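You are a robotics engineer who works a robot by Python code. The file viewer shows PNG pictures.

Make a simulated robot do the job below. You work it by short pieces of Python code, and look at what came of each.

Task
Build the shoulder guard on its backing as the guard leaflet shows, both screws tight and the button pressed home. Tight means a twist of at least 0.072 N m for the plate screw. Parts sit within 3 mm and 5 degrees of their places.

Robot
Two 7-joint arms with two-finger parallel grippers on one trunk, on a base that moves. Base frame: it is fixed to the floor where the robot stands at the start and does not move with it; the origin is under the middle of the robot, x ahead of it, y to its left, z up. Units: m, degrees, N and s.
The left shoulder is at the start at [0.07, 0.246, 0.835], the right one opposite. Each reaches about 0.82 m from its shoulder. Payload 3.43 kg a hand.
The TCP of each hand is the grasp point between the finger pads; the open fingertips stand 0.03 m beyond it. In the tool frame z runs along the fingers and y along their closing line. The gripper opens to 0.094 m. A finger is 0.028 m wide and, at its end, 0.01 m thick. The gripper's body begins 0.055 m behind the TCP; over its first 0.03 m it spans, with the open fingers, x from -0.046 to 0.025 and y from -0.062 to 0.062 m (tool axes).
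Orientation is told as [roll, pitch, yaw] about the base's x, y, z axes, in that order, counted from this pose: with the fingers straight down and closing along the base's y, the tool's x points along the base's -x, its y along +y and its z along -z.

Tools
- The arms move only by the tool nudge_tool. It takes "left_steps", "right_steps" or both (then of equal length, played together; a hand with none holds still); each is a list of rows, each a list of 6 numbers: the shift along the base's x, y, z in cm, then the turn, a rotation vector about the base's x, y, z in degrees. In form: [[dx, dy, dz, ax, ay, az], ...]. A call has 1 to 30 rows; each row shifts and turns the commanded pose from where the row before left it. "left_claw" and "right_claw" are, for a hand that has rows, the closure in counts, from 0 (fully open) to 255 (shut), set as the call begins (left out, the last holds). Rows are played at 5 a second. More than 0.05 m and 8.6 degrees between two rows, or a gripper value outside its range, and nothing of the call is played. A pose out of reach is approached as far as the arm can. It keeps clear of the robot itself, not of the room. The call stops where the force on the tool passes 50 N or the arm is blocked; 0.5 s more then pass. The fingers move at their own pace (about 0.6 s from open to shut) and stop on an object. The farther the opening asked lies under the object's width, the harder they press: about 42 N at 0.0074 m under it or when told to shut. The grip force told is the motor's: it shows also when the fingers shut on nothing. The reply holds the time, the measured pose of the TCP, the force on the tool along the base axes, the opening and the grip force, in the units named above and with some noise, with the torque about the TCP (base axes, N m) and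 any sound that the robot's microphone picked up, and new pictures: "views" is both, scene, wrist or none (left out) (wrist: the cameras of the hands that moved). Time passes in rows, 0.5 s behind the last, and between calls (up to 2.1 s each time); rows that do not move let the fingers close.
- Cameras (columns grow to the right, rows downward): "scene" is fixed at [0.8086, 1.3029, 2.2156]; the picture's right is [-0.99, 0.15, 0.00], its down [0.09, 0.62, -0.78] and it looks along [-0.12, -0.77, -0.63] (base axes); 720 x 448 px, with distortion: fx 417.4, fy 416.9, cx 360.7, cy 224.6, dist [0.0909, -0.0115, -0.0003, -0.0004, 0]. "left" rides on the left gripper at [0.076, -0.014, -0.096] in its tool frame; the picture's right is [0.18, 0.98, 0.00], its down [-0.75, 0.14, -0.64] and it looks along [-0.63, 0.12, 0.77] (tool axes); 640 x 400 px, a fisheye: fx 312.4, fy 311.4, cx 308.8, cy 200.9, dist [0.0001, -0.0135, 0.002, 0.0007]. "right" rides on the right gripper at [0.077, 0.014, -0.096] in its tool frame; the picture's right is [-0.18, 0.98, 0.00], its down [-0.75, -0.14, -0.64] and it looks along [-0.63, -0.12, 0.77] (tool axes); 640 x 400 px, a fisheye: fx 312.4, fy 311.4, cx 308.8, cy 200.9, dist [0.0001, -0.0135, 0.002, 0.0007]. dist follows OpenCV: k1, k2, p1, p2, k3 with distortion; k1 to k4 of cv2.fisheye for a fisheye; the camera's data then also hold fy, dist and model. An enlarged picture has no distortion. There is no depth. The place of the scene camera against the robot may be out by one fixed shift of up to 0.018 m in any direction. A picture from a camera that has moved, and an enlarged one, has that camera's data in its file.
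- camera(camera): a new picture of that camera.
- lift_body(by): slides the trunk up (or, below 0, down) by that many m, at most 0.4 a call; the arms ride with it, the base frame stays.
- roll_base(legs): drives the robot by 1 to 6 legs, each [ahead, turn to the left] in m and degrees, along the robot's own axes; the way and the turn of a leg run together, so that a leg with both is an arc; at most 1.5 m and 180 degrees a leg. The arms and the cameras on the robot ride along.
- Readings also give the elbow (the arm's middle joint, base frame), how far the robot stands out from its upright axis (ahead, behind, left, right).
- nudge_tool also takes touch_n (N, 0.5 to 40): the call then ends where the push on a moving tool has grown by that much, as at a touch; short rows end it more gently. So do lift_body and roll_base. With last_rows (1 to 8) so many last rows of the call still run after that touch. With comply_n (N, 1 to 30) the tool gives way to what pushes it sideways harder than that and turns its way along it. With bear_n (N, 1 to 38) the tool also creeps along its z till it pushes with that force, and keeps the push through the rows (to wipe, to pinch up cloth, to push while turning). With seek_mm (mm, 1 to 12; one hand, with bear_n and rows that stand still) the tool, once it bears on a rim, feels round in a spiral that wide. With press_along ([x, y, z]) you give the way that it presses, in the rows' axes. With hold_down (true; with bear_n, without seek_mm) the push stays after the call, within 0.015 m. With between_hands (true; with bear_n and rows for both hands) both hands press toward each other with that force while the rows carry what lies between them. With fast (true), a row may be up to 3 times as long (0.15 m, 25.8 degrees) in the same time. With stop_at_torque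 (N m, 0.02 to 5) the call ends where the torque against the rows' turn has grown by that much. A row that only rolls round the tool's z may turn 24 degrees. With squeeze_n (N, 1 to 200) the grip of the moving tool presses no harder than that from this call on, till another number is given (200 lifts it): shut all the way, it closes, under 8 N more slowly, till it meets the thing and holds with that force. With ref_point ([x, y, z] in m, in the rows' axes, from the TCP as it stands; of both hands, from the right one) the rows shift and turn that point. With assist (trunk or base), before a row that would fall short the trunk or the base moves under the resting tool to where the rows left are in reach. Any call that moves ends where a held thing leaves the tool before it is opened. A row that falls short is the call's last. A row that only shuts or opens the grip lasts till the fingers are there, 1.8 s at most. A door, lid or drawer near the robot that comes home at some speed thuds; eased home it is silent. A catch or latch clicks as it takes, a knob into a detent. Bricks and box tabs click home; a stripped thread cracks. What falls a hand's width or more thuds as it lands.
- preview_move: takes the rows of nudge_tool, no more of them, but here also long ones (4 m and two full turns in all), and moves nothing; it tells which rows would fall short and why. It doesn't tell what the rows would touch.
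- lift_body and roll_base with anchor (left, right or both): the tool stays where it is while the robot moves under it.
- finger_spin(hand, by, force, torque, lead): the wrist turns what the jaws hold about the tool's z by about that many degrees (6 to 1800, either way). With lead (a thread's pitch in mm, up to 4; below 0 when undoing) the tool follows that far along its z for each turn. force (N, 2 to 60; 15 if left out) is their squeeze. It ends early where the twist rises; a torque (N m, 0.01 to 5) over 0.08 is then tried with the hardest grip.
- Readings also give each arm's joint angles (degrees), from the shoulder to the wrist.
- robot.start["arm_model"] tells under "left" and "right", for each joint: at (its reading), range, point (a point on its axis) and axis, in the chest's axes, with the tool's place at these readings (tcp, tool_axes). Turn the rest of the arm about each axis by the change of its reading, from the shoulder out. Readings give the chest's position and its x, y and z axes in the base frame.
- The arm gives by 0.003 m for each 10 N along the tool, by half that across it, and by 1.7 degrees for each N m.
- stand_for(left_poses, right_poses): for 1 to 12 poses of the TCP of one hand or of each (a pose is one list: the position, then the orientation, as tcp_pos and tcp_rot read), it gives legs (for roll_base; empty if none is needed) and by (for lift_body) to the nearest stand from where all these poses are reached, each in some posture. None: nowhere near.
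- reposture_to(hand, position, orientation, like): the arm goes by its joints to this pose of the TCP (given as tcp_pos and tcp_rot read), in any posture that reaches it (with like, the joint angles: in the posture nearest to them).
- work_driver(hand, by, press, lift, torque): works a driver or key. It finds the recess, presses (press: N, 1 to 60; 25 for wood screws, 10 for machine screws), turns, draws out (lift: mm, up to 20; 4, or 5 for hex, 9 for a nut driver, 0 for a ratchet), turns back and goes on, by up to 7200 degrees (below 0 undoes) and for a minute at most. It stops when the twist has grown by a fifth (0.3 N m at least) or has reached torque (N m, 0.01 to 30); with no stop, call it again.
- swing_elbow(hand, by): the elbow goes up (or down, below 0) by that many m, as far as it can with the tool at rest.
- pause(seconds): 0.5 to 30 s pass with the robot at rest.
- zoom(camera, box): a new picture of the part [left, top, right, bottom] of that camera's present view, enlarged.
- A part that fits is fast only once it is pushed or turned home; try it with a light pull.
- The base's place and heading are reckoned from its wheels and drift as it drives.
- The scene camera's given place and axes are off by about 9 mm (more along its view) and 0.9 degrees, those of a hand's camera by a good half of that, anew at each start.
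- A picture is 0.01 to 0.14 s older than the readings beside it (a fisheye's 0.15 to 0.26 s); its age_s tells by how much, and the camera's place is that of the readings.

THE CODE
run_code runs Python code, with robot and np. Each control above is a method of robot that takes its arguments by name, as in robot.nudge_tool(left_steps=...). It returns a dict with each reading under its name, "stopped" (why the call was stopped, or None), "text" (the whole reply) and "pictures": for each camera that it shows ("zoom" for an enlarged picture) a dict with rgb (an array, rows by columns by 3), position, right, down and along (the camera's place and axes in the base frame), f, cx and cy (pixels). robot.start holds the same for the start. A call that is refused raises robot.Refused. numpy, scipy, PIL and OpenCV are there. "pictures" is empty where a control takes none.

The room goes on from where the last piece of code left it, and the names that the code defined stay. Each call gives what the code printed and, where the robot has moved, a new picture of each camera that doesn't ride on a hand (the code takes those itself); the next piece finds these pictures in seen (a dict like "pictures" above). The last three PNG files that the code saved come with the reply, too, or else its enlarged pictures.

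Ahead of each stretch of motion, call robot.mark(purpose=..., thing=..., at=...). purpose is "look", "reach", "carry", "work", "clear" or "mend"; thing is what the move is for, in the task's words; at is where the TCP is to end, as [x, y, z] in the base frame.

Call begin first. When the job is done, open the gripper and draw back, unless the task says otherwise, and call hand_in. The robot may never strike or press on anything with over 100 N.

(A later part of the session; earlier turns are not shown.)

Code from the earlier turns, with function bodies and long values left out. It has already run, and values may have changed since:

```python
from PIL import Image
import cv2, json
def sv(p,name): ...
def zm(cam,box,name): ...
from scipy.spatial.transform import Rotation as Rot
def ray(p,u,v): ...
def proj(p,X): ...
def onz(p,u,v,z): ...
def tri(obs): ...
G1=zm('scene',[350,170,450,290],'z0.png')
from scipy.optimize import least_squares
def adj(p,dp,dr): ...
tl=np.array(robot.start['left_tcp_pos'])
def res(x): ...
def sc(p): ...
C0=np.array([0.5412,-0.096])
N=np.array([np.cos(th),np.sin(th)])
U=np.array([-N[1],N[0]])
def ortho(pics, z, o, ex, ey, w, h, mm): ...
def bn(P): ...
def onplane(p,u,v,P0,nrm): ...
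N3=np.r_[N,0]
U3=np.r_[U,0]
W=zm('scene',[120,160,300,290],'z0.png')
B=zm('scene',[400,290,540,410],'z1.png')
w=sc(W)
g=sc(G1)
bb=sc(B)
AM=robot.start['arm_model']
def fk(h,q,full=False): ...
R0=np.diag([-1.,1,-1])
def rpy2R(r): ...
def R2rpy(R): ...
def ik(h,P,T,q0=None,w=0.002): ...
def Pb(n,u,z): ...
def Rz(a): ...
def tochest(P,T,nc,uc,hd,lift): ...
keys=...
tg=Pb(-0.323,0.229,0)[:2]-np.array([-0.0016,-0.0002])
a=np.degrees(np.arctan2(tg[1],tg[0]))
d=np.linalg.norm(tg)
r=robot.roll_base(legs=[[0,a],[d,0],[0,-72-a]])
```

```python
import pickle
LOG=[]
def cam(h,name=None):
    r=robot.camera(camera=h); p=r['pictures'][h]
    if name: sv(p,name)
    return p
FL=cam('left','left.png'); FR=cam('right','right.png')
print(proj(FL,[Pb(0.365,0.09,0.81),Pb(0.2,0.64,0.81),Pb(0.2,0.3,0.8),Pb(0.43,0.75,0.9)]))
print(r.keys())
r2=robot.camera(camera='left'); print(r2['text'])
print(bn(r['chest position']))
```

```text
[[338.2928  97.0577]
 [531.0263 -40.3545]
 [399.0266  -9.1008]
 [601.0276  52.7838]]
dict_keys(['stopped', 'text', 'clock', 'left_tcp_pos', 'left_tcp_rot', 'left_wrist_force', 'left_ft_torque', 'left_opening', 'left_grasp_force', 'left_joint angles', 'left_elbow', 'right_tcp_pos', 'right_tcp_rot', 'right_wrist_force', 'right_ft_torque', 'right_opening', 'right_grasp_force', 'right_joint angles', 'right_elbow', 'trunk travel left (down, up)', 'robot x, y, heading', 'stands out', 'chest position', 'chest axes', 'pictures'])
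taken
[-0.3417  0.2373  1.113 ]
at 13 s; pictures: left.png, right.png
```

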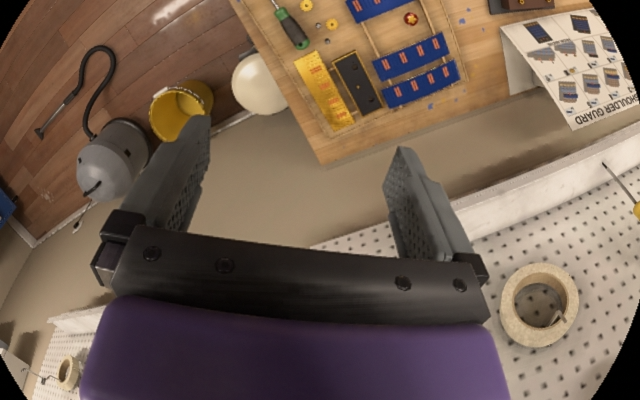

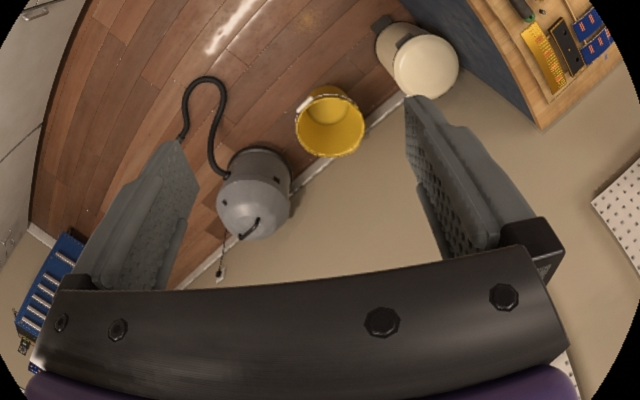

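```python
def zm(cam,box,name=None,flip=False):
    r=robot.zoom(camera=cam,box=[float(b) for b in box]); p=r['pictures']['zoom']
    if name: Image.fromarray(p['rgb'][::-1,::-1] if flip else p['rgb']).save(name)
    return p
a=zm('left',[505,5,580,80],'z0.png',True)
b=zm('left',[285,40,395,140],'z1.png',True)
c=zm('left',[540,0,640,110],'z2.png',True)
print({k:v for k,v in b.items() if k!='rgb'})
```

```text
{'position': array([ 0.721 , -0.0541,  1.4501]), 'right': array([ 0.8946,  0.447 , -0.0001]), 'down': array([ 0.3423, -0.6851,  0.643 ]), 'along': array([ 0.2873, -0.5752, -0.7658]), 'f': 1611.3, 'cx': 135.2, 'cy': 951.9, 'age_s': 0.18}
at 13 s; pictures: z0.png, z1.png, z2.png
```

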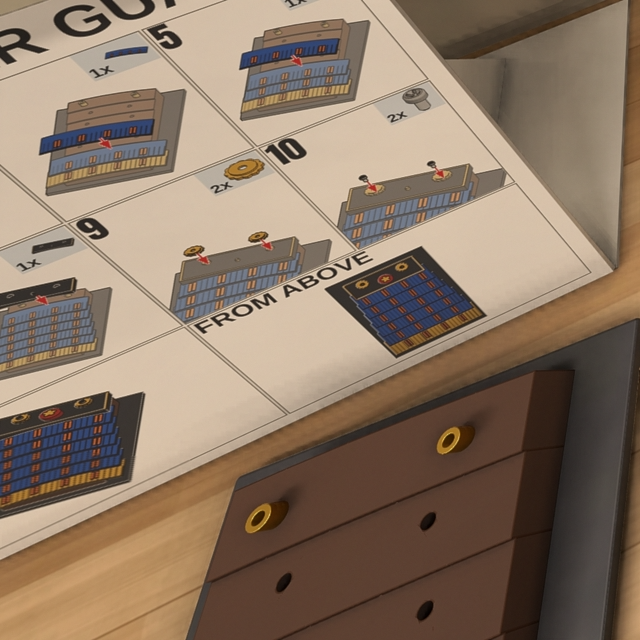

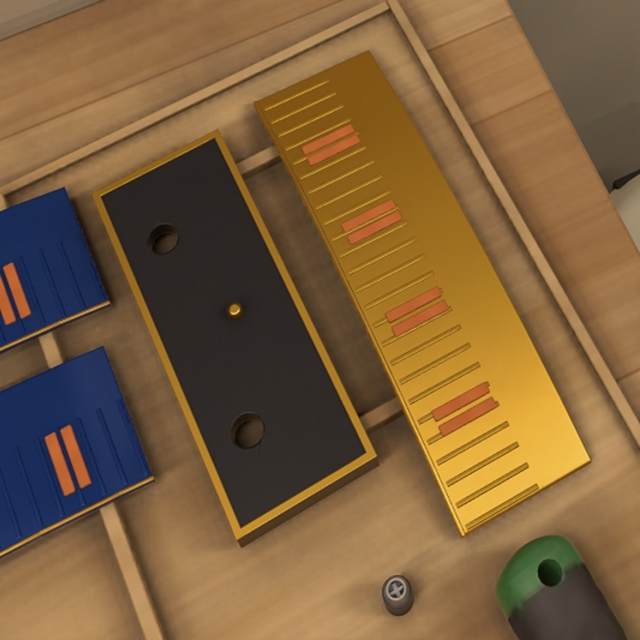

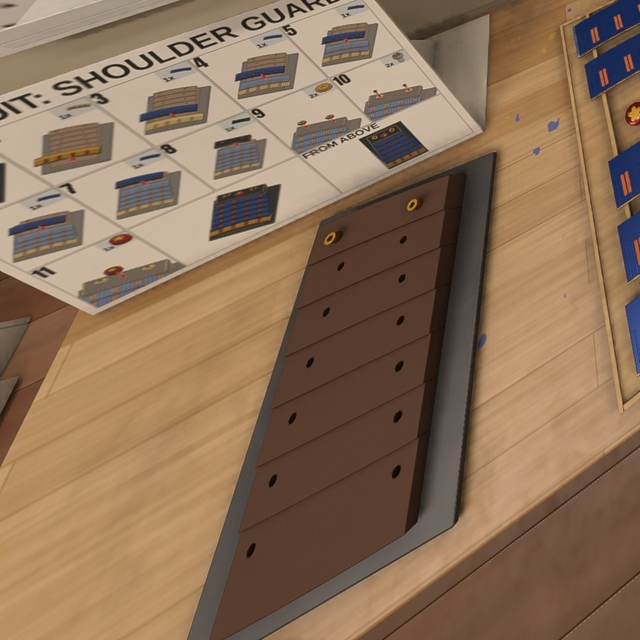

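```python
a=zm('left',[520,15,560,50])
Image.fromarray(a['rgb'][::-1,::-1]).save('z0.png')
sa=zm('scene',[200,308,232,342],'z1.png')
try:
    b=zm('left',[290,-30,360,40],'z2.png',True); print({k:v for k,v in b.items() if k!='rgb'})
except robot.Refused as e: print(e)
```

```text
-30.0 is not a number from 0 to 400
at 13 s; pictures: z0.png, z1.png
```

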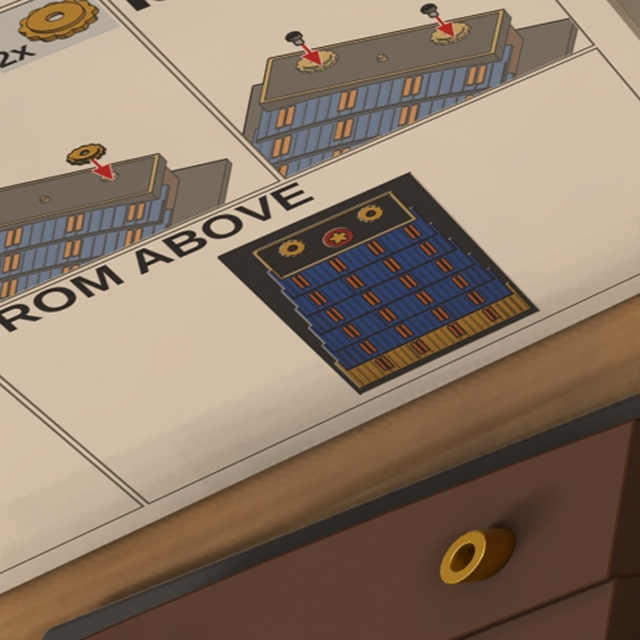

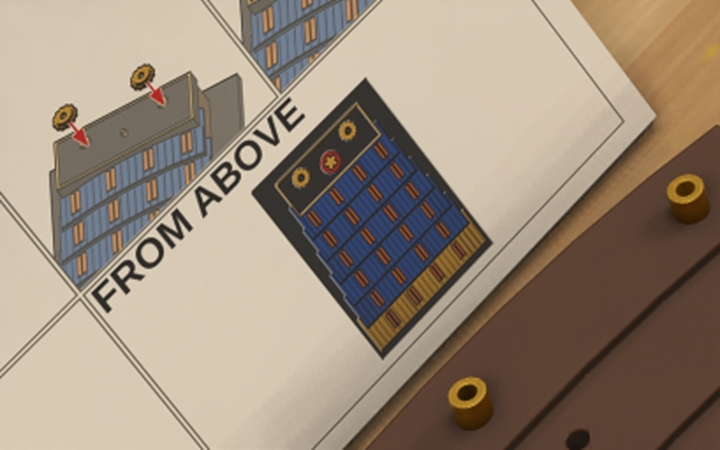

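```python
img=a['rgb'][::-1,::-1].copy()
Hm=cv2.getPerspectiveTransform(np.float32([[218,257],[411,172],[539,310],[360,394]]),np.float32([[30,30],[30+210*3,30],[30+210*3,30+300*3],[30,30+300*3]]))
Image.fromarray(cv2.warpPerspective(img,Hm,(690,960),flags=cv2.INTER_CUBIC)).save('z0.png')
WL1=zm('left',[270,0,470,10],'z1.png',True)
WL2=zm('left',[270,0,370,10],'z2.png',True)
for p in (WL1,WL2): print(p['f'],p['cx'],p['cy'])
```

```text
771.0 112.5 923.0
1687.3 246.4 1562.2
at 13 s; pictures: z0.png, z1.png, z2.png
```

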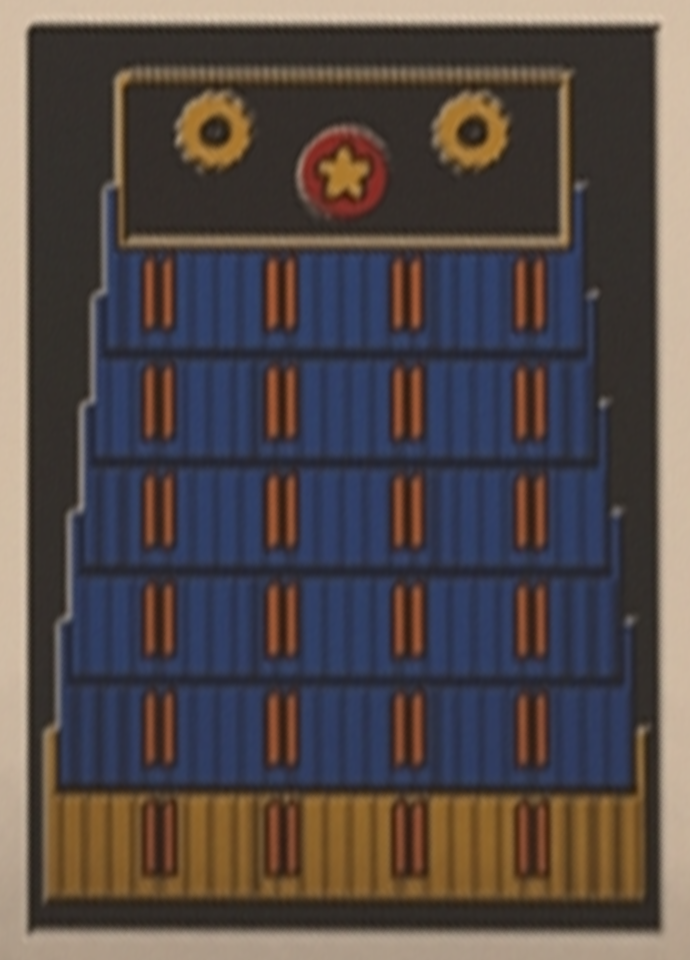

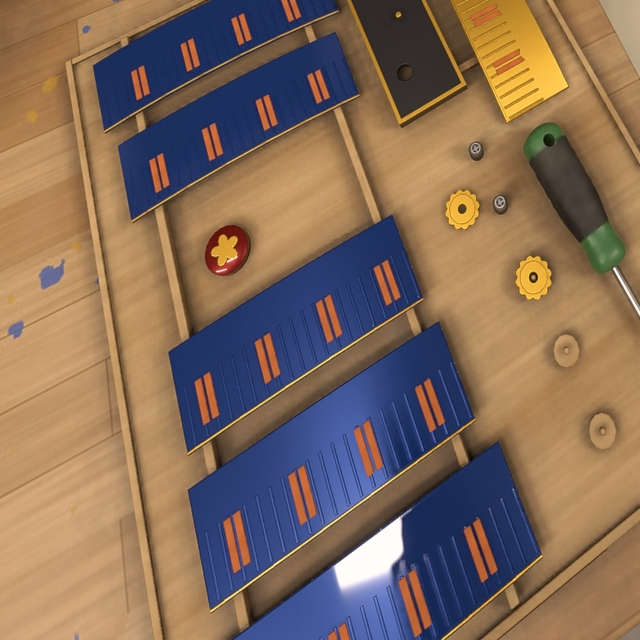

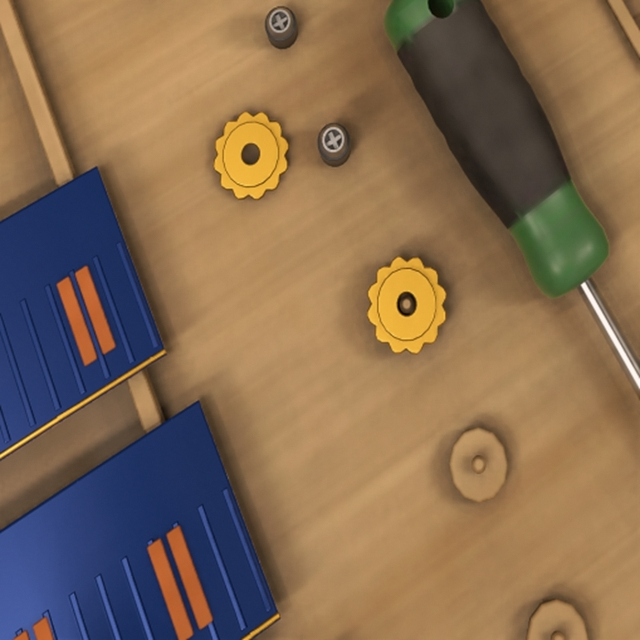

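```python
f1=zm('left',[150,100,250,200],'z0.png')
f2=zm('left',[360,130,460,230],'z1.png')
st=r
Tl=rpy2R(st['left_tcp_rot']); Pl=np.array(st['left_tcp_pos'])
for f,sg in ((f1,-1),(f2,1)):
    print(proj(f,[Pl+Tl@np.array([x,sg*0.047,z]) for x,z in [(0.014,0.03),(-0.014,0.03),(0,0.03),(0.014,0),(-0.014,0)]]))
print(Tl.T@(FL['position']-Pl), Tl.T@FL['right'],Tl.T@FL['down'],Tl.T@FL['along'])
```

```text
[[401.9063 130.9443]
 [410.2188 422.6662]
 [406.3257 286.0408]
 [284.5881 317.7658]
 [310.966  636.7399]]
[[304.727  130.7987]
 [183.2524 394.638 ]
 [240.429  270.4521]
 [419.3134 348.7818]
 [262.5183 628.9072]]
[ 0.0747 -0.0138 -0.0955] [ 0.1848  0.9828 -0.0002] [-0.7538  0.1415 -0.6417] [-0.6306  0.1187  0.7669]
at 13 s; pictures: z0.png, z1.png
```

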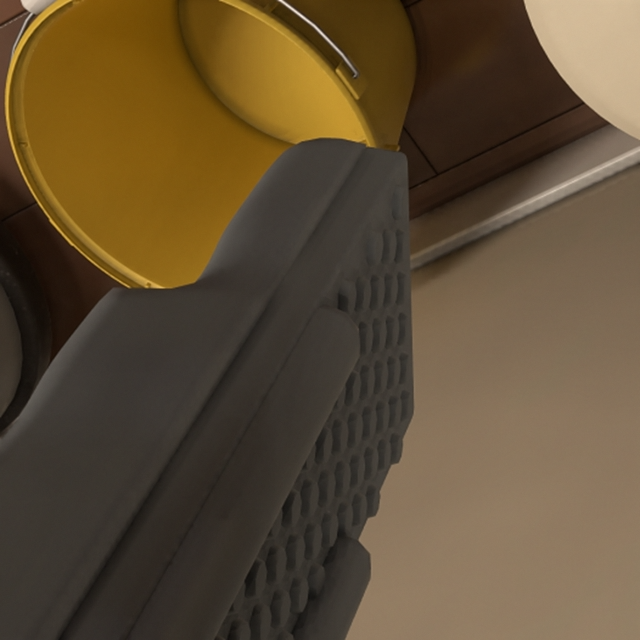

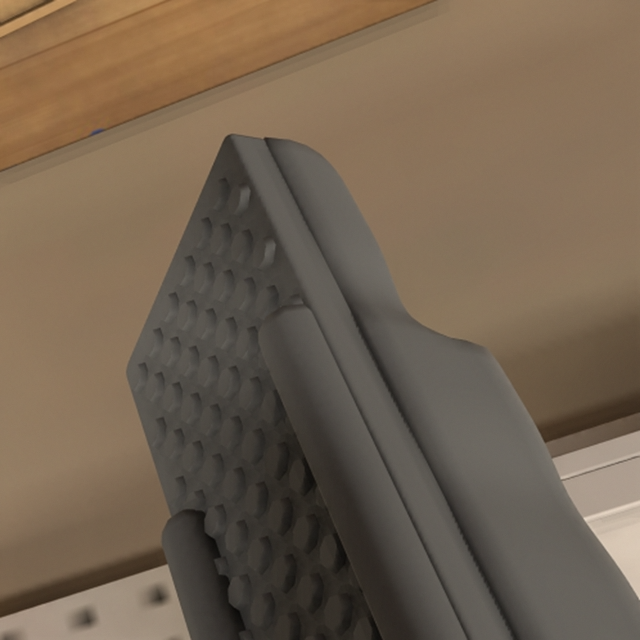

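```python
import time
t=time.time()
for i in range(6):
    p=zm('left',[300,50,340,90]); print(p['position'],p['right'],p['along'],p['f'],p['cx'],p['cy'])
print(time.time()-t)
for i in range(3):
    p=cam('left'); print(p['position'],p['right'],p['along'])
print(robot.preview_move(left_steps=[[0,0,-10,0,0,0]])['text'])
sv(p,'left.png')
```

```text
[ 0.721  -0.0541  1.4501] [ 0.8946  0.447  -0.0001] [ 0.2873 -0.5752 -0.7658] 2387.5 226.5 1395.6
[ 0.721  -0.0541  1.4501] [ 0.8946  0.447  -0.0001] [ 0.2873 -0.5752 -0.7658] 2387.5 226.5 1395.6
[ 0.721  -0.0541  1.4501] [ 0.8946  0.447  -0.0001] [ 0.2873 -0.5752 -0.7658] 2387.5 226.5 1395.6
[ 0.721  -0.0541  1.4501] [ 0.8946  0.447  -0.0001] [ 0.2873 -0.5752 -0.7658] 2387.5 226.5 1395.6
[ 0.721  -0.0541  1.4501] [ 0.8946  0.447  -0.0001] [ 0.2873 -0.5752 -0.7658] 2387.5 226.5 1395.6
[ 0.721  -0.0541  1.4501] [ 0.8946  0.447  -0.0001] [ 0.2873 -0.5752 -0.7658] 2387.5 226.5 1395.6
2.6436240673065186
[ 0.721  -0.0541  1.4501] [ 0.8946  0.447  -0.0001] [ 0.2873 -0.5752 -0.7658]
[ 0.721  -0.0541  1.4501] [ 0.8946  0.447  -0.0001] [ 0.2873 -0.5752 -0.7658]
[ 0.721  -0.0541  1.4501] [ 0.8946  0.447  -0.0001] [ 0.2873 -0.5752 -0.7658]
every row is in reach
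at 13 s; pictures: scene, left.png
```

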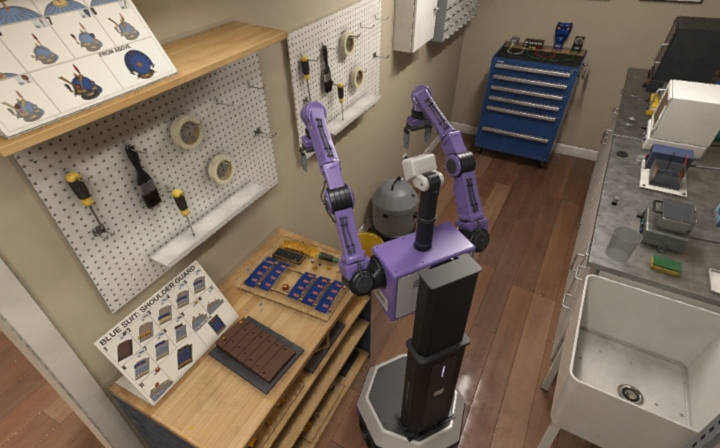

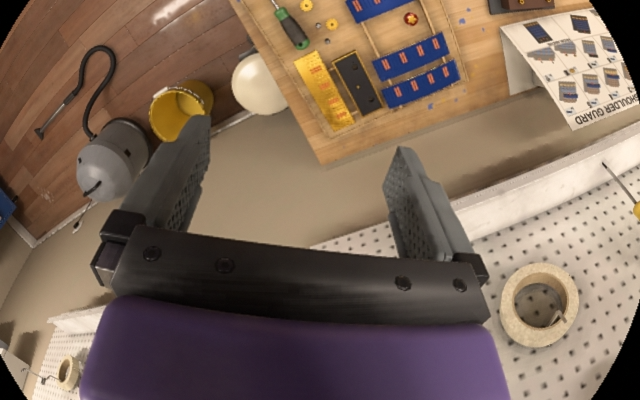

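```python
V0=[zm('left',b) for b in ([270,0,470,10],[540,0,640,110],[280,30,480,130],[285,40,395,140],[270,0,370,10],[350,0,450,10],[505,5,580,80],[560,0,620,10],[520,0,560,10])]
V0r=[zm('right',b) for b in ([480,0,620,130],[510,0,590,70],[500,0,560,10])]
def grid(im,u0,n0,mm,step=0.1):
    h,w=im.shape[:2]
    for u in np.arange(np.floor(u0/step)*step,u0-w*mm/1000,-step):
        k=int(round((u0-u)*1000/mm)); cv2.line(im,(k,0),(k,h-1),(0,255,0),1); cv2.putText(im,f'{u:.2f}',(k+2,12),0,0.4,(255,255,255))
    for n in np.arange(np.floor(n0/step)*step,n0-h*mm/1000,-step):
        k=int(round((n0-n)*1000/mm)); cv2.line(im,(0,k),(w-1,k),(0,255,0),1); cv2.putText(im,f'{n:.2f}',(2,k-2),0,0.4,(255,255,255))
    return im
def top(pics,z,u0,n0,w,h,mm,step=0.1,name=None):
    im=ortho(pics,z,C0+U*u0+N*n0,-U,-N,w,h,mm)
    if step: grid(im,u0,n0,mm,step)
    if name: Image.fromarray(im).save(name)
    return im
top([FL]+V0,0.80,0.9,0.6,950,650,1.0,name='z0.png');
top([FR]+V0r,0.80,0.9,0.6,950,650,1.0,name='z1.png');
```

```text
at 13 s; pictures: z0.png, z1.png
```

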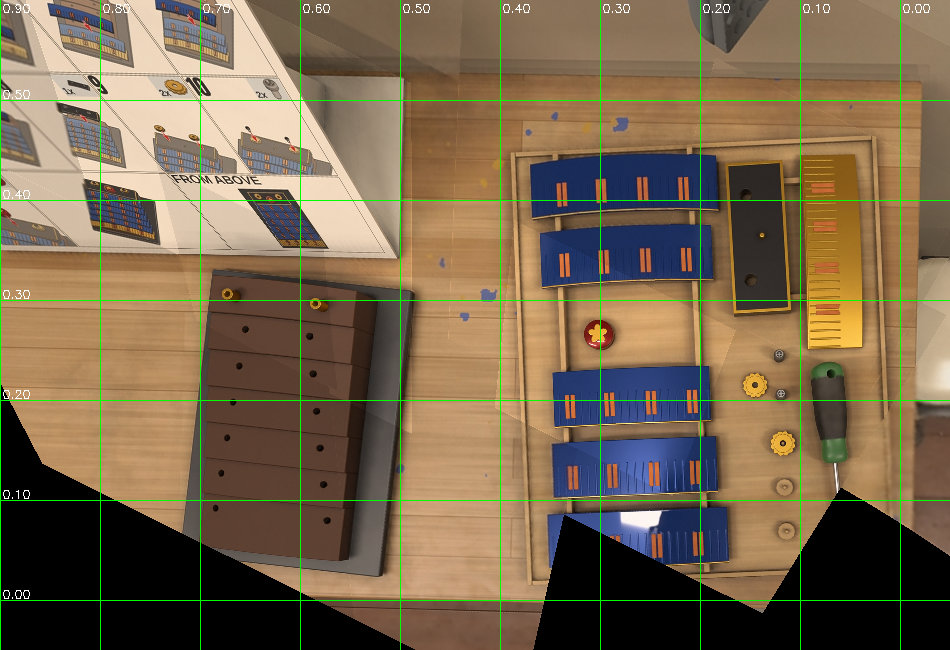

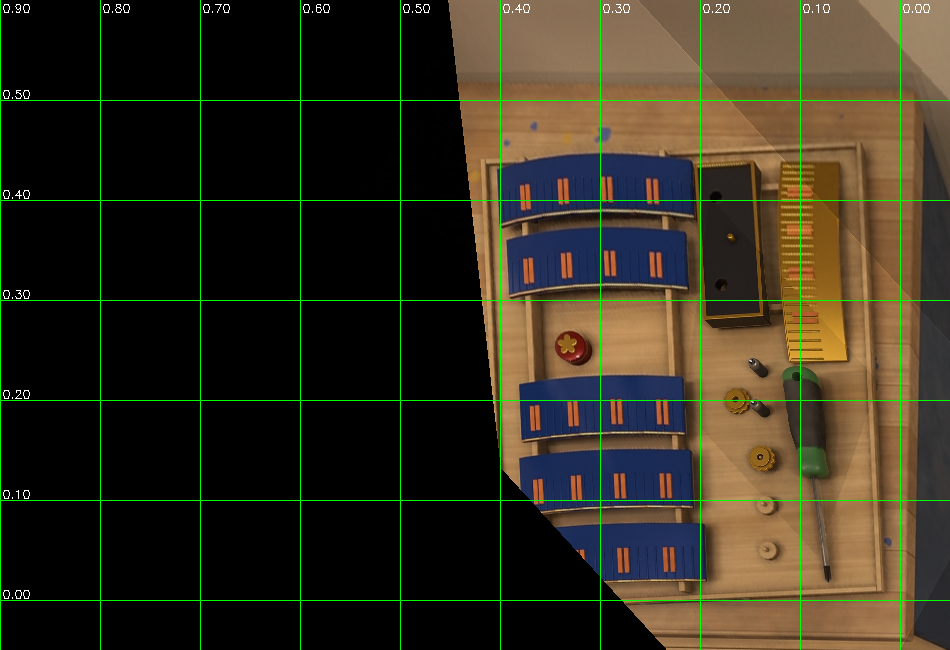

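```python
from scipy.spatial.transform import Slerp
CMD={h:[np.array(st[h+'_tcp_pos']),rpy2R(st[h+'_tcp_rot'])] for h in ('left','right')}
CMD['left'][1]=rpy2R([0,-0.05,-74.1]); CMD['right'][1]=rpy2R([0,0,-74.1])
LAST=[st]
def plan(h,wps,vmax=0.04,wmax=7.5,start=None,n=None,smooth=True):
    P0,T0=start or CMD[h]; Ps=[np.array(P0)]+[np.array(w[0],float) for w in wps]; Ts=[T0]+[w[1] for w in wps]
    c=[0]
    for i in range(len(wps)):
        c.append(c[-1]+max(np.linalg.norm(Ps[i+1]-Ps[i])/vmax,np.degrees(Rot.from_matrix(Ts[i+1]@Ts[i].T).magnitude())/wmax,1e-6))
    c=np.array(c); L=c[-1]
    if n is None: n=int(np.ceil(L+(2 if smooth else 0)))
    n=max(n,1)
    w=np.ones(n)
    if smooth and n>=3: w[0]=w[-1]=0.35
    if smooth and n>=5: w[1]=w[-2]=0.75
    s=np.clip(np.cumsum(w)/w.sum()*L,0,L); sl=Slerp(c,Rot.from_matrix(Ts)); Ps=np.array(Ps)
    rows=[];pp,tp=Ps[0],Ts[0]
    for x in s:
        p=np.array([np.interp(x,c,Ps[:,k]) for k in range(3)]); t=sl([x]).as_matrix()[0]
        rows.append([float(v) for v in np.r_[(p-pp)*100,np.degrees(Rot.from_matrix(t@tp.T).as_rotvec())]]); pp,tp=p,t
    return rows
def show(r,h):
    P=np.array(r[h+'_tcp_pos'])
    print(h,'stop:',r['stopped'],'| nuz',bn(P),'rot',r[h+'_tcp_rot'],'| meas-cmd mm',((bn(P)-bn(CMD[h][0]))*1000).round(1),'| F',r[h+'_wrist_force'],'M',r[h+'_ft_torque'],'| open',r[h+'_opening'],r[h+'_grasp_force'],'| q',r[h+'_joint angles'],'chest z',r['chest position'][2])
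    extra=[l for l in r['text'].split('\n') if not any(l.startswith(k) for k in ('clock','left_','right_','trunk travel','robot x','stands out','chest'))]
    if extra: print('  >>',extra)
def go(h,wps,claw=None,vmax=0.04,wmax=7.5,n=None,pre=0,post=0,smooth=True,**kw):
    rows=[[0.]*6]*pre+plan(h,wps,vmax,wmax,n=n,smooth=smooth)+[[0.]*6]*post
    a={h+'_steps':rows}
    if claw is not None: a[h+'_claw']=int(claw)
    r=robot.nudge_tool(**a,**kw); LAST.append(r)
    CMD[h]=[np.array(wps[-1][0],float),wps[-1][1]]
    show(r,h)
    if r['stopped']: CMD[h]=[np.array(r[h+'_tcp_pos']),CMD[h][1]]
    return r
def pv(h,wps,**kw): return robot.preview_move(**{h+'_steps':plan(h,wps,**kw)})['text']
def Y(y): return rpy2R([0,0,y])
def zat(h,X,half,name=None,F=None,flip=True):
    F=F or cam(h); uv=proj(F,X)[0]; s=max(half/np.linalg.norm(np.array(X)-F['position'])*F['f'],8)
    H,W=F['rgb'].shape[:2]
    b=[max(uv[0]-s,0),max(uv[1]-s,0),min(uv[0]+s,W),min(uv[1]+s,H)]
    if b[3]<b[1]+8: b[3]=b[1]+8
    return zm(h,b,name,flip and h!='scene')
w=[(Pb(0.25,0.095,1.10),Y(-52))]
print(pv('left',w+[(Pb(0.345,0.068,0.93),Y(-36)),(Pb(0.345,0.068,0.83),Y(-36))]))
robot.mark(purpose='reach',thing='gold lame',at=list(Pb(0.345,0.068,0.835)))
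r=go('left',w,claw=70)
F1=cam('left','left.png')
V1=[zm('left',b) for b in ([200,0,400,10],[400,0,600,10],[540,0,640,110],[230,30,430,190],[270,0,370,10],[350,0,450,10])]
top([F1]+V1,0.80,0.9,0.6,950,650,1.0,name='z0.png');
f3=zm('left',[170,100,270,200]); f4=zm('left',[340,130,440,230],'z1.png')
```

```text
every row is in reach
left stop: None | nuz [0.2514 0.0959 1.0991] rot [0.2, -0.2, -52.1] | meas-cmd mm [ 1.4  0.9 -0.9] | F [0.8, -0.8, 0.0] M [0.0, -0.05, 0.0] | open 0.068 0.2 | q [152.5, -1.8, -1.4, 79.3, 27.5, -87.1, 46.3] chest z 1.113
  >> ["left joints allow a turn about the tool's z of: [300.0, -100.0]"]
at 16 s; pictures: scene, left.png, z0.png, z1.png
```

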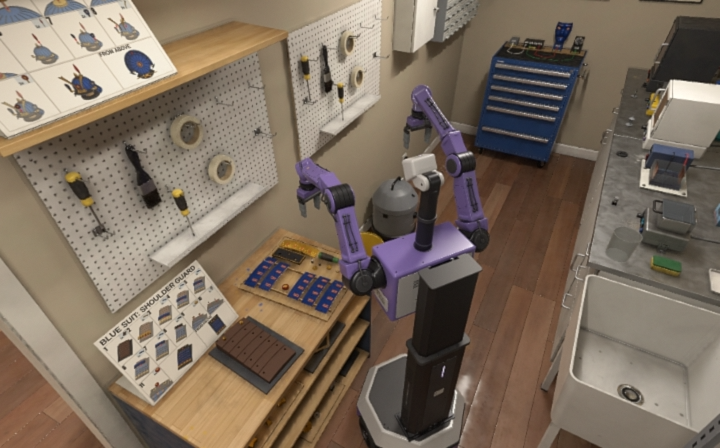

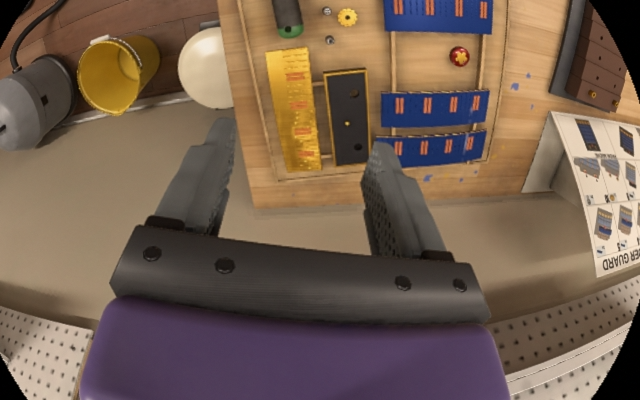

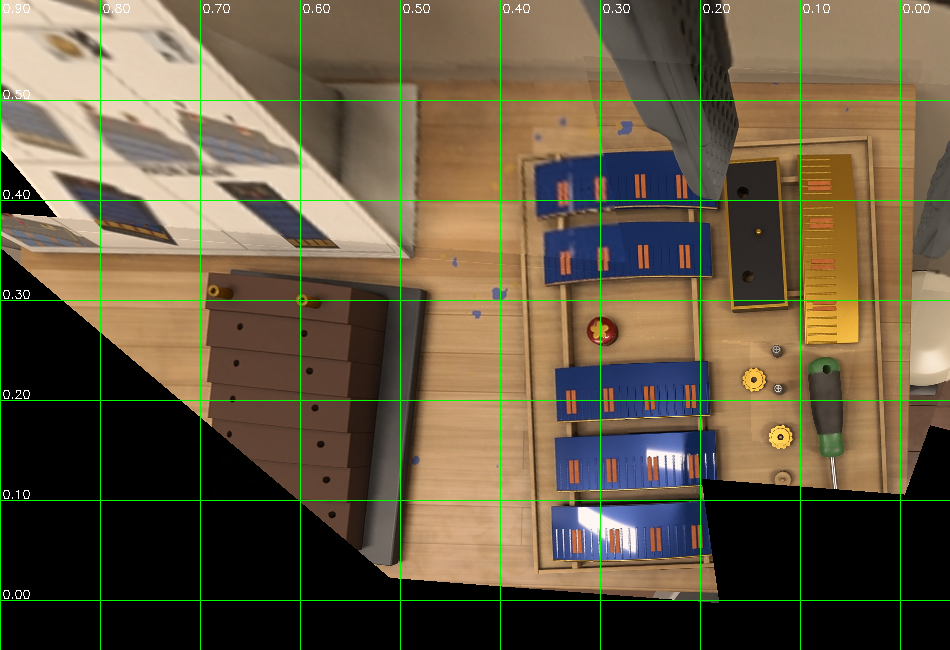

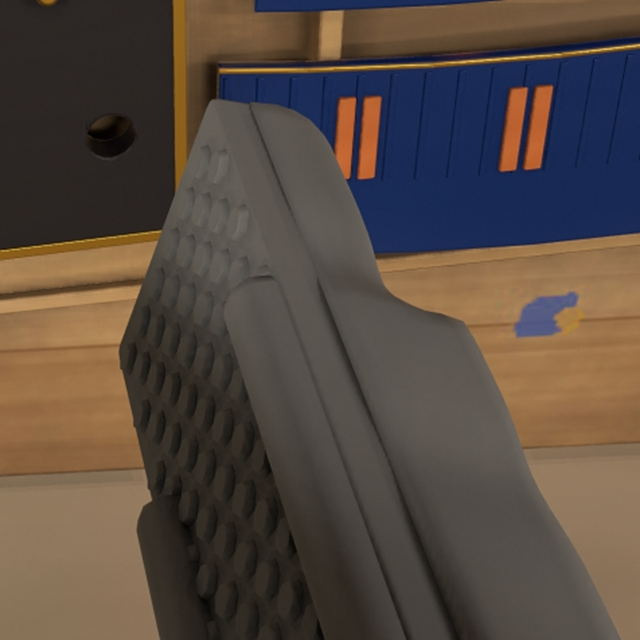

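```python
def orth(M): u,_,v=np.linalg.svd(M); return u@v
EX={'left':(np.array([0.0765,-0.014,-0.096]),orth(np.array([[0.1834,0.983,0],[-0.7539,0.1406,-0.6418],[-0.6309,0.1178,0.7668]]).T)),
    'right':(np.array([0.0765,0.014,-0.096]),orth(np.array([[-0.1834,0.983,0],[-0.7539,-0.1406,-0.6418],[-0.6309,-0.1178,0.7668]]).T))}
def toolpose(p,h='left'):
    Rc=orth(np.array([p['right'],p['down'],p['along']]).T); T=Rc@EX[h][1].T; return np.array(p['position'])-T@EX[h][0],T
def setpose(p,P,T,h='left',cal=None):
    q=dict(p); c,R=EX[h]
    if cal is not None: c=c+cal[:3]; R=Rot.from_rotvec(cal[3:6]).as_matrix()@R
    q['position']=P+T@c; M=T@R; q['right'],q['down'],q['along']=M[:,0],M[:,1],M[:,2]; return q
def intool(p,h='left',cal=None,dy=0): return setpose(p,np.array([0,-dy,0.]),np.eye(3),h,cal)
P,T=toolpose(F1); print(bn(P),R2rpy(T)); P,T=toolpose(FL); print(bn(P),R2rpy(T),bn(st['left_tcp_pos']))
print(tri([(intool(f2,dy=0.04705),230,135),(intool(f4,dy=0.034),216,99)]))
print(tri([(intool(f2,dy=0.04705),127,370),(intool(f4,dy=0.034),119,350)]))
print(tri([(intool(f2,dy=0.04705),302,305),(intool(f4,dy=0.034),275,276)]))
sv(f3,'z0.png')
def crop(p,u,v,s=40,k=6):
    im=cv2.getRectSubPix(p['rgb'],(2*s,2*s),(u-0.5,v-0.5)); im=cv2.resize(im,None,fx=k,fy=k,interpolation=cv2.INTER_CUBIC)
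    return im
def sheet(items,name,s=25,k=6,cols=4,gain=1.0):
    ims=[]
    for p,u,v in items:
        u,v=int(round(u)),int(round(v)); im=np.clip(crop(p,u,v,s,k)*gain,0,255).astype(np.uint8)
        for t in range(-s,s+1):
            if (u+t)%10==0: x=int((t+s+0.5)*k); cv2.line(im,(x,0),(x,8),(0,255,0),1); cv2.putText(im,str(u+t),(x-12,20),0,0.4,(0,255,0))
            if (v+t)%10==0: y=int((t+s+0.5)*k); cv2.line(im,(0,y),(8,y),(0,255,0),1); cv2.putText(im,str(v+t),(10,y+4),0,0.4,(0,255,0))
        c=int((s+0.5)*k); cv2.drawMarker(im,(c,c),(255,0,255),cv2.MARKER_CROSS,9,1); ims.append(im)
    while len(ims)%cols: ims.append(np.zeros_like(ims[0]))
    Image.fromarray(np.vstack([np.hstack(ims[i:i+cols]) for i in range(0,len(ims),cols)])).save(name)
sheet([(f2,230,135),(f4,216,99),(f2,127,370),(f4,119,350),(f1,406,153),(f1,413,420),(f2,302,305),(f4,275,276)],'z1.png',gain=1.6)
```

```text
[0.2527 0.096  1.098 ] [  0.1811  -0.1066 -52.0236]
[0.188  0.1067 1.3542] [  0.0089  -0.0892 -74.0212] [0.1864 0.1075 1.3547]
(array([0.007 , 0.0001, 0.0441]), [0.0, 0.0])
(array([-0.0189, -0.0012,  0.0416]), [0.0, 0.0])
(array([0.0049, 0.0014, 0.0203]), [0.0, 0.0])
at 16 s; pictures: z0.png, z1.png
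```

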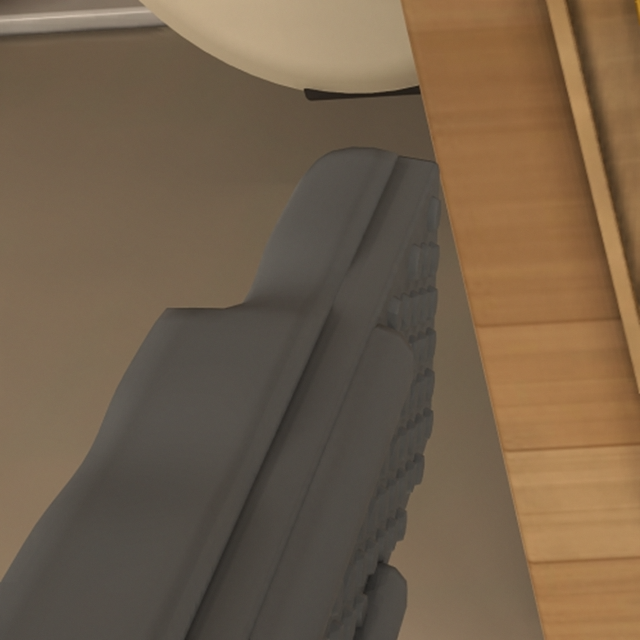

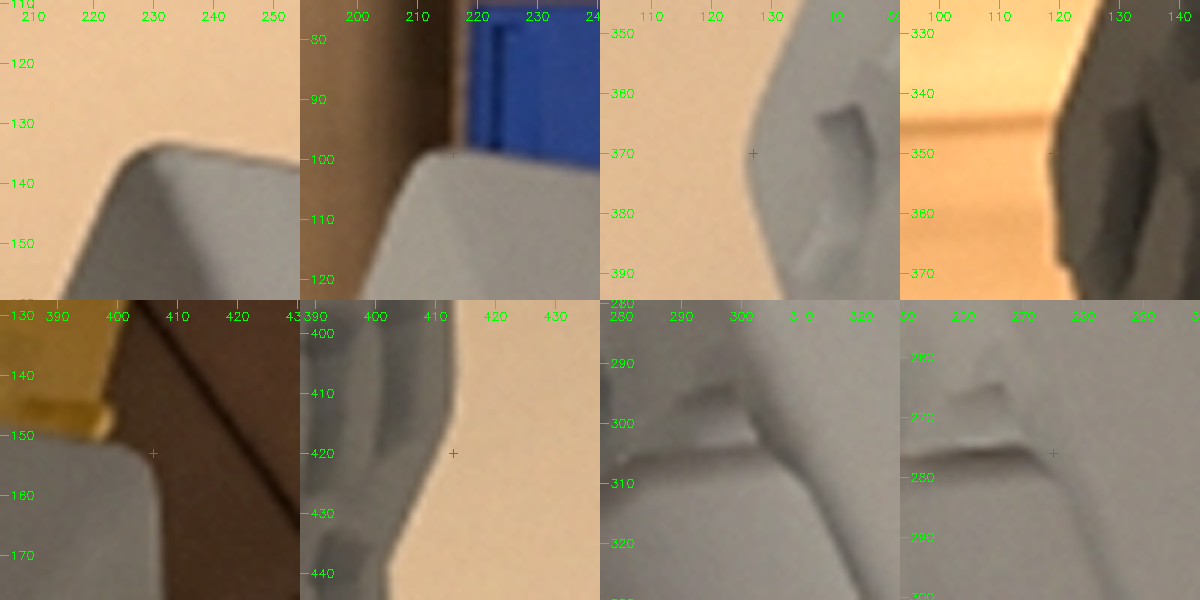

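```python
FOB={'left':[(f2,0.0941,1,1,226.5,132.5),(f4,0.068,1,1,210.5,97),(f2,0.0941,-1,1,124.5,370),(f4,0.068,-1,1,118,348),
 (f1,0.0941,1,-1,406,151.5),(f3,0.068,1,-1,439,163),(f1,0.0941,-1,-1,413.5,414),(f3,0.068,-1,-1,433,408)]}
def fres(cal,w,c,h='left',sig=1.0):
    r=[]
    for p,o,sx,sy,u,v in FOB[h]:
        r+=list((proj(intool(p,h,cal),[sx*w/2,sy*(o/2+c),0.03])[0]-[u,v])/(sig if sx>0 else sig*3))
    return r
def prior(cal,h='left'): return list((EX[h][1].T@cal[:3])/[0.004,0.004,0.008])+list(cal[3:6]/0.007)
s=least_squares(lambda x:np.array(fres(x[:6],x[6],x[7])+prior(x[:6])+[(x[6]-0.027)/0.002,x[7]/0.001]),np.r_[np.zeros(6),0.027,0],x_scale=0.001)
print(s.x*1000,s.fun.round(1)); print(np.sqrt(np.diag(np.linalg.inv(s.jac.T@s.jac)))*1000)
CAL={'left':s.x[:6].copy(),'right':np.zeros(6)}
sheet([(f3,439,163),(f3,433,408)],'z1.png',gain=1.6,cols=2)
```

```text
[  5.309    1.7638 -10.8046  -3.6452  -3.2086   1.1271  26.6868   0.7442] [ 0.4  0.6 -0.9  0.3  1.1 -1.5  0.4 -1.   0.3  0.6 -0.  -1.5  0.2 -2.6 -0.8  5.4  0.7  0.8 -1.4 -0.5 -0.5  0.2 -0.2  0.7]
[1.045  0.8729 0.9493 4.7437 6.3393 2.5007 0.261  0.2529]
at 16 s; pictures: z1.png
```

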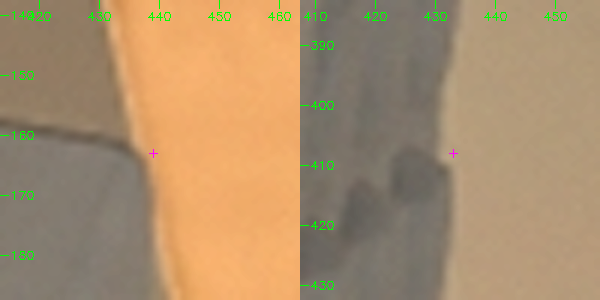

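```python
FOB['left'].pop()
VIEWS=[]
def addview(name,pics,r,h='left',cmd=None):
    P,T=toolpose(pics[0],h); c=cmd or CMD[h]
    Pm=(P+np.array(r[h+'_tcp_pos']))/2; Tm=orth(T+rpy2R(r[h+'_tcp_rot']))
    v=dict(name=name,h=h,pics=pics,P=Pm,T=Tm,Pm=Pm.copy(),Tm=Tm.copy(),cmd=(c[0].copy(),c[1].copy()),open=r[h+'_opening']); VIEWS.append(v)
    print(name,'cam-cmd',((bn(P)-bn(c[0]))*1000).round(1),'tcp-cmd',((bn(r[h+'_tcp_pos'])-bn(c[0]))*1000).round(1),'rot-cmd',np.degrees(Rot.from_matrix(Tm@c[1].T).as_rotvec()).round(2))
    return v
def vp(v,i=None):
    if i is None: return [setpose(p,v['P'],v['T'],v['h'],CAL[v['h']]) for p in v['pics']]
    return setpose(v['pics'][i],v['P'],v['T'],v['h'],CAL[v['h']])
addview('v0',[FL]+V0,st,cmd=[np.array(st['left_tcp_pos']),rpy2R(st['left_tcp_rot'])])
addview('v1',[F1]+V1,r)
r=go('left',[(Pb(0.348,0.071,0.92),Y(-36))])
F2=cam('left','left.png')
V2=[zm('left',b) for b in ([200,0,400,10],[400,0,600,10],[540,0,640,110],[200,20,400,220],[400,20,600,220],[270,0,370,10],[350,0,450,10],[250,20,350,120],[250,120,350,220])]
v2=addview('v2',[F2]+V2,r)
top(vp(v2),0.80,0.45,0.5,900,900,0.5,step=0.05,name='z0.png');
```

```text
v0 cam-cmd [ 1.6 -0.8 -0.5] tcp-cmd [0. 0. 0.] rot-cmd [ 0.01 -0.    0.04]
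v1 cam-cmd [ 2.7  1.  -2. ] tcp-cmd [ 1.4  0.9 -0.9] rot-cmd [-0.   -0.24 -0.06]
left stop: None | nuz [0.3488 0.0702 0.9213] rot [0.3, 0.1, -36.0] | meas-cmd mm [ 0.8 -0.8  1.3] | F [0.5, 1.1, 0.7] M [0.01, 0.01, 0.04] | open 0.068 0.0 | q [119.0, 0.5, -6.3, 54.6, 27.1, -76.4, 53.6] chest z 1.113
  >> ["left joints allow a turn about the tool's z of: [250.0, -130.0]"]
v2 cam-cmd [ 0.2 -1.4  0.7] tcp-cmd [ 0.8 -0.8  1.3] rot-cmd [ 0.24 -0.04  0.03]
at 18 s; pictures: scene, left.png, z0.png
```

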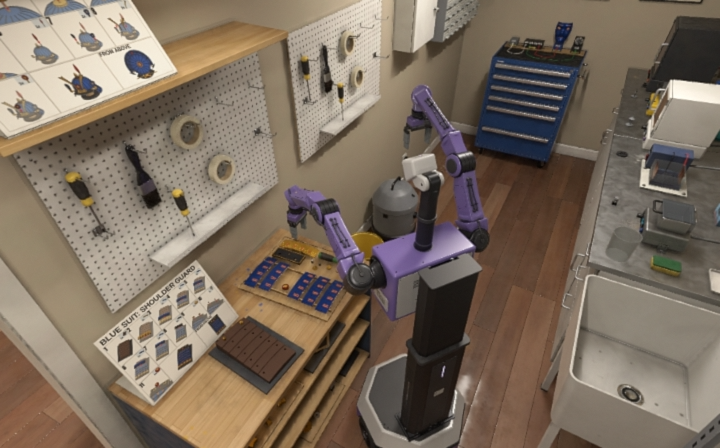

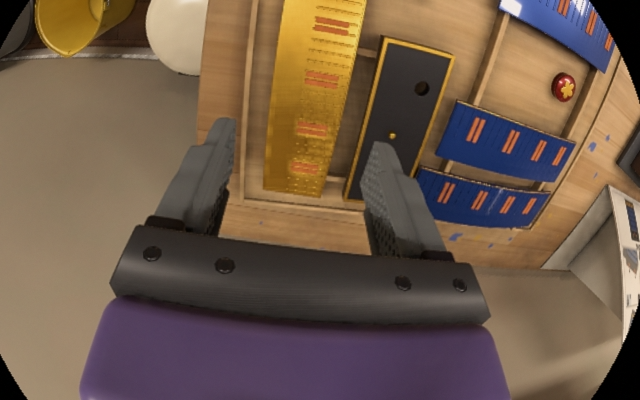

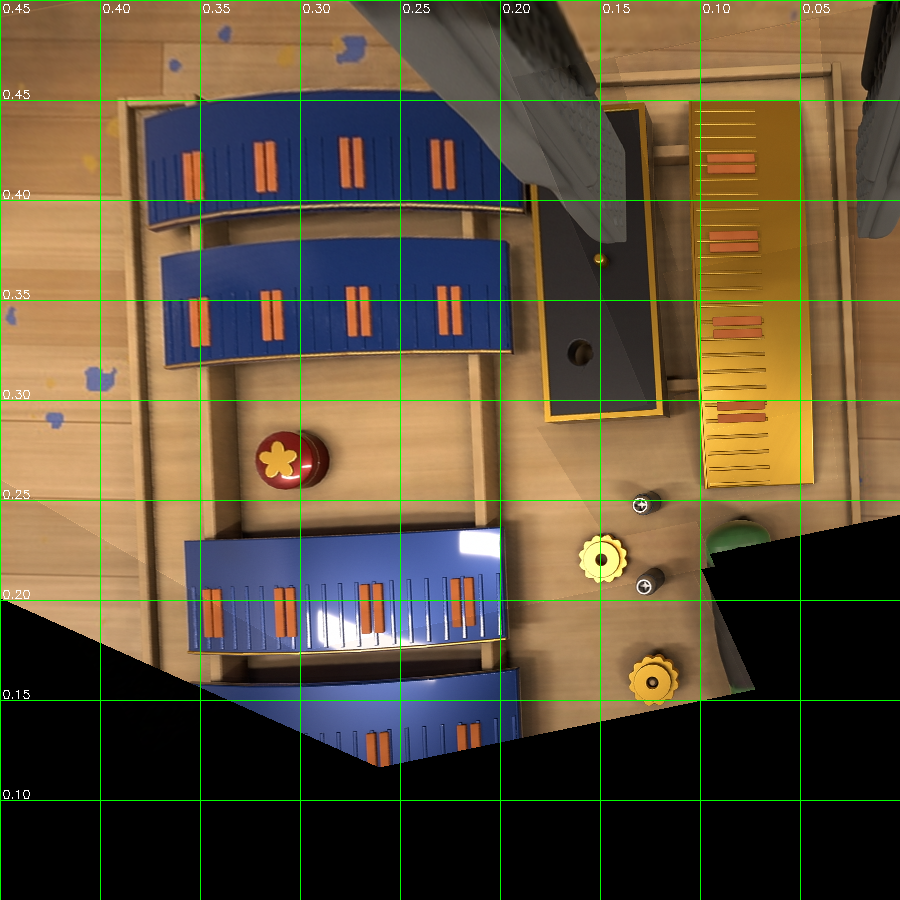

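```python
from scipy.sparse import lil_matrix
def vtop(v,z,u0,n0,w,h,mm,step=0,name=None): return top(sorted(vp(v),key=lambda p:p['f']),z,u0,n0,w,h,mm,step,name)
def camray(v,X):
    p=vp(v,0); d=np.atleast_2d(X)-p['position']; d=d@np.array([p['right'],p['down'],p['along']]).T
    return d/np.linalg.norm(d,axis=1,keepdims=True)
TR=[]   # tracks: dict(obs=[(view name, ray, sigma)], tag)
def VV(n): return [v for v in VIEWS if v['name']==n][0]
def match(a,b,z,u0,n0,w,h,mm,excl=(),tol=0.012,tag='',sig=0.001,name=None):
    A=cv2.cvtColor(vtop(a,z,u0,n0,w,h,mm),cv2.COLOR_RGB2GRAY); Bm=cv2.cvtColor(vtop(b,z,u0,n0,w,h,mm),cv2.COLOR_RGB2GRAY)
    def nrm(I):
        f=I.astype(np.float32); f=cv2.GaussianBlur(f,(0,0),1.0); m=cv2.GaussianBlur(f,(0,0),8); return (f-m)/(m+10)
    An,Bn=nrm(A),nrm(Bm); ok=cv2.erode(((A>0)&(Bm>0)).astype(np.uint8),np.ones((45,45),np.uint8))
    def W(j,i): return Pb(n0-i*mm/1000,u0-j*mm/1000,z)
    for (nl,nh,ul,uh) in excl: ok[max(int((n0-nh)*1000/mm),0):max(int((n0-nl)*1000/mm),0),max(int((u0-uh)*1000/mm),0):max(int((u0-ul)*1000/mm),0)]=0
    pts=cv2.goodFeaturesToTrack(An,400,0.002,14,mask=ok,blockSize=9); out=[]; s=13; m=int(tol*1000/mm)
    if pts is None: return []
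    for j,i in pts[:,0].astype(int):
        if i-s-m<0 or j-s-m<0 or i+s+m+1>h or j+s+m+1>w: continue
        c=cv2.matchTemplate(Bn[i-s-m:i+s+m+1,j-s-m:j+s+m+1],An[i-s:i+s+1,j-s:j+s+1],cv2.TM_CCOEFF_NORMED)
        y,x=np.unravel_index(c.argmax(),c.shape)
        if c[y,x]<0.85 or min(x,y)<3 or max(x,y)>2*m-3: continue
        c2=c.copy(); c2[max(y-3,0):y+4,max(x-3,0):x+4]=0
        if c2.max()>c[y,x]-0.07: continue
        dx=0.5*(c[y,x-1]-c[y,x+1])/(c[y,x-1]-2*c[y,x]+c[y,x+1]); dy=0.5*(c[y-1,x]-c[y+1,x])/(c[y-1,x]-2*c[y,x]+c[y+1,x])
        out.append(dict(obs=[(a['name'],camray(a,W(j,i))[0],sig),(b['name'],camray(b,W(j+x-m+dx,i+y-m+dy))[0],sig)],tag=tag,X=W(j,i)))
    return out
def campose(v,dp=None,cal=None):
    cal=CAL[v['h']] if cal is None else cal; c,R=EX[v['h']]; P,T=v['P'],v['T']
    if dp is not None: P=v['Pm']+dp[:3]; T=Rot.from_rotvec(dp[3:]).as_matrix()@v['Tm']
    return P+T@(c+cal[:3]), T@Rot.from_rotvec(cal[3:6]).as_matrix()@R
def BA(verbose=True):
    names=[v['name'] for v in VIEWS]; nv=len(names)
    oi=np.array([names.index(o[0]) for t in TR for o in t['obs']]); ti=np.array([k for k,t in enumerate(TR) for o in t['obs']])
    D=np.array([o[1] for t in TR for o in t['obs']]); sg=np.array([o[2] for t in TR for o in t['obs']])
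    E1=np.cross(D,[0.1,1,0.05]); E1/=np.linalg.norm(E1,axis=1,keepdims=True); E2=np.cross(D,E1)
    flat=np.array([t['tag']=='bench' for t in TR])
    def solve(x,wt):
        cal={'left':x[:6],'right':x[6:12]}; cp=[campose(v,x[17+6*k:23+6*k],cal[v['h']]) for k,v in enumerate(VIEWS)]
        O=np.array([c[0] for c in cp])[oi]; R=np.array([c[1] for c in cp])[oi]
        e1=np.einsum('nij,nj->ni',R,E1); e2=np.einsum('nij,nj->ni',R,E2)
        w2=wt**2; M=(e1[:,:,None]*e1[:,None]+e2[:,:,None]*e2[:,None])*w2[:,None,None]
        A=np.zeros((len(TR),3,3)); b=np.zeros((len(TR),3)); np.add.at(A,ti,M); np.add.at(b,ti,np.einsum('nij,nj->ni',M,O))
        nn=np.array([x[15],x[16],1.]); A[flat]+=np.outer(nn,nn)/0.0002**2; b[flat]+=nn*(x[14]+x[15]*0.9+x[16]*0.1)/0.0002**2
        X=np.linalg.solve(A,b[...,None])[...,0]; d=X[ti]-O; L=np.linalg.norm(d,axis=1)
        return X,np.c_[(d*e1).sum(1),(d*e2).sum(1)]/(L*sg)[:,None],L
    x=np.r_[CAL['left'],CAL['right'],FW,ZB,np.concatenate([np.r_[v['P']-v['Pm'],Rot.from_matrix(v['T']@v['Tm'].T).as_rotvec()] for v in VIEWS])]
    wt=1/(sg*0.3)
    for it in range(3):
        X,e,L=solve(x,wt); wt=1/(sg*L)
        def f(x):
            X,e,L=solve(x,wt); m=np.linalg.norm(e,axis=1,keepdims=True); e=e/np.sqrt(1+(m/1.5)**2)
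            r=[e.ravel(),prior(x[:6]),prior(x[6:12],'right'),[(x[12]-0.027)/0.002,x[13]/0.001,(x[14]-0.775)/0.05,x[15]/0.001,x[16]/0.001]]
            for h,o in (('left',0),('right',6)):
                if h in FOB: r.append(fres(x[o:o+6],x[12],x[13],h))
            for k,v in enumerate(VIEWS): r.append(x[17+6*k:23+6*k]/np.r_[[v.get('sp',0.0007)]*3,[v.get('sr',0.0014)]*3])
            return np.concatenate(r)
        s=least_squares(f,x,x_scale=0.001,max_nfev=15); x=s.x
    CAL['left']=x[:6].copy();CAL['right']=x[6:12].copy(); FW[:]=x[12:14]; ZB[:]=x[14:17]
    for k,v in enumerate(VIEWS): v['P']=v['Pm']+x[17+6*k:20+6*k]; v['T']=Rot.from_rotvec(x[20+6*k:23+6*k]).as_matrix()@v['Tm']
    X,e,L=solve(x,wt); m=np.linalg.norm(e,axis=1)
    for k,t in enumerate(TR): t['X']=X[k]; t['e']=m[ti==k].max()
    sd=np.sqrt(np.diag(np.linalg.inv(s.jac.T@s.jac)))
    print('cal L',(x[:6]*1000).round(2),'+-',(sd[:6]*1000).round(2),'\ncal R',(x[6:12]*1000).round(2),'FW',FW*1000,'bench',ZB,sd[14].round(4),'tracks',len(TR),'med e',np.median(m).round(2),'bad',(m>3).sum())
    if verbose:
        for k,v in enumerate(VIEWS): print(' ',v['name'],(x[17+6*k:23+6*k]*1000).round(1))
FW=np.array([0.0267,0.0007]); ZB=np.array([0.775,0.,0.])
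v0,v1=VV('v0'),VV('v1')
TRAY=(0.0,0.47,0.01,0.40); BACK=(0.0,0.35,0.47,0.76); LEAF=(0.33,0.7,0.48,1.0); WALL=(0.51,1,-1,1)
for a,b in ((v0,v1),(v1,v2),(v0,v2)):
    t1=match(a,b,0.775,0.6,0.55,1200,1100,0.5,excl=[TRAY,BACK,LEAF,WALL,(-1,1,-1,0.0),(-1,0,-1,1)],tag='bench')
    t2=match(a,b,0.80,0.42,0.5,850,1000,0.5,tag='tray')
    t3=match(a,b,0.815,0.76,0.36,600,720,0.5,tag='back')
    print(len(t1),len(t2),len(t3)); TR+=t1+t2+t3
BA()
```

```text
38 154 21
26 89 0
32 87 0
cal L [  5.08   0.97 -10.84  -8.49   0.02  -0.16] +- [0.55 0.32 0.84 1.77 1.53 1.3 ] 
cal R [ 0.  0. -0.  0.  0.  0.] FW [27.2599  0.7305] bench [0.7769 0.0002 0.0001] 0.0016 tracks 447 med e 0.14 bad 12
  v0 [ 0.4  0.1 -0.5 -0.7 -0.5  1.9]
  v1 [-1.  -0.4  1.2  2.3 -0.3 -0.2]
  v2 [ 0.6  0.4 -0.7 -1.8  0.4 -1.9]
at 18 s; pictures: none, as the robot has not moved
```

```python
import matplotlib
```

```text
Traceback (most recent call last):
  File "code25", line 2, in <module>
    import matplotlib
ModuleNotFoundError: No module named 'matplotlib'
at 18 s; pictures: none, as the robot has not moved
```

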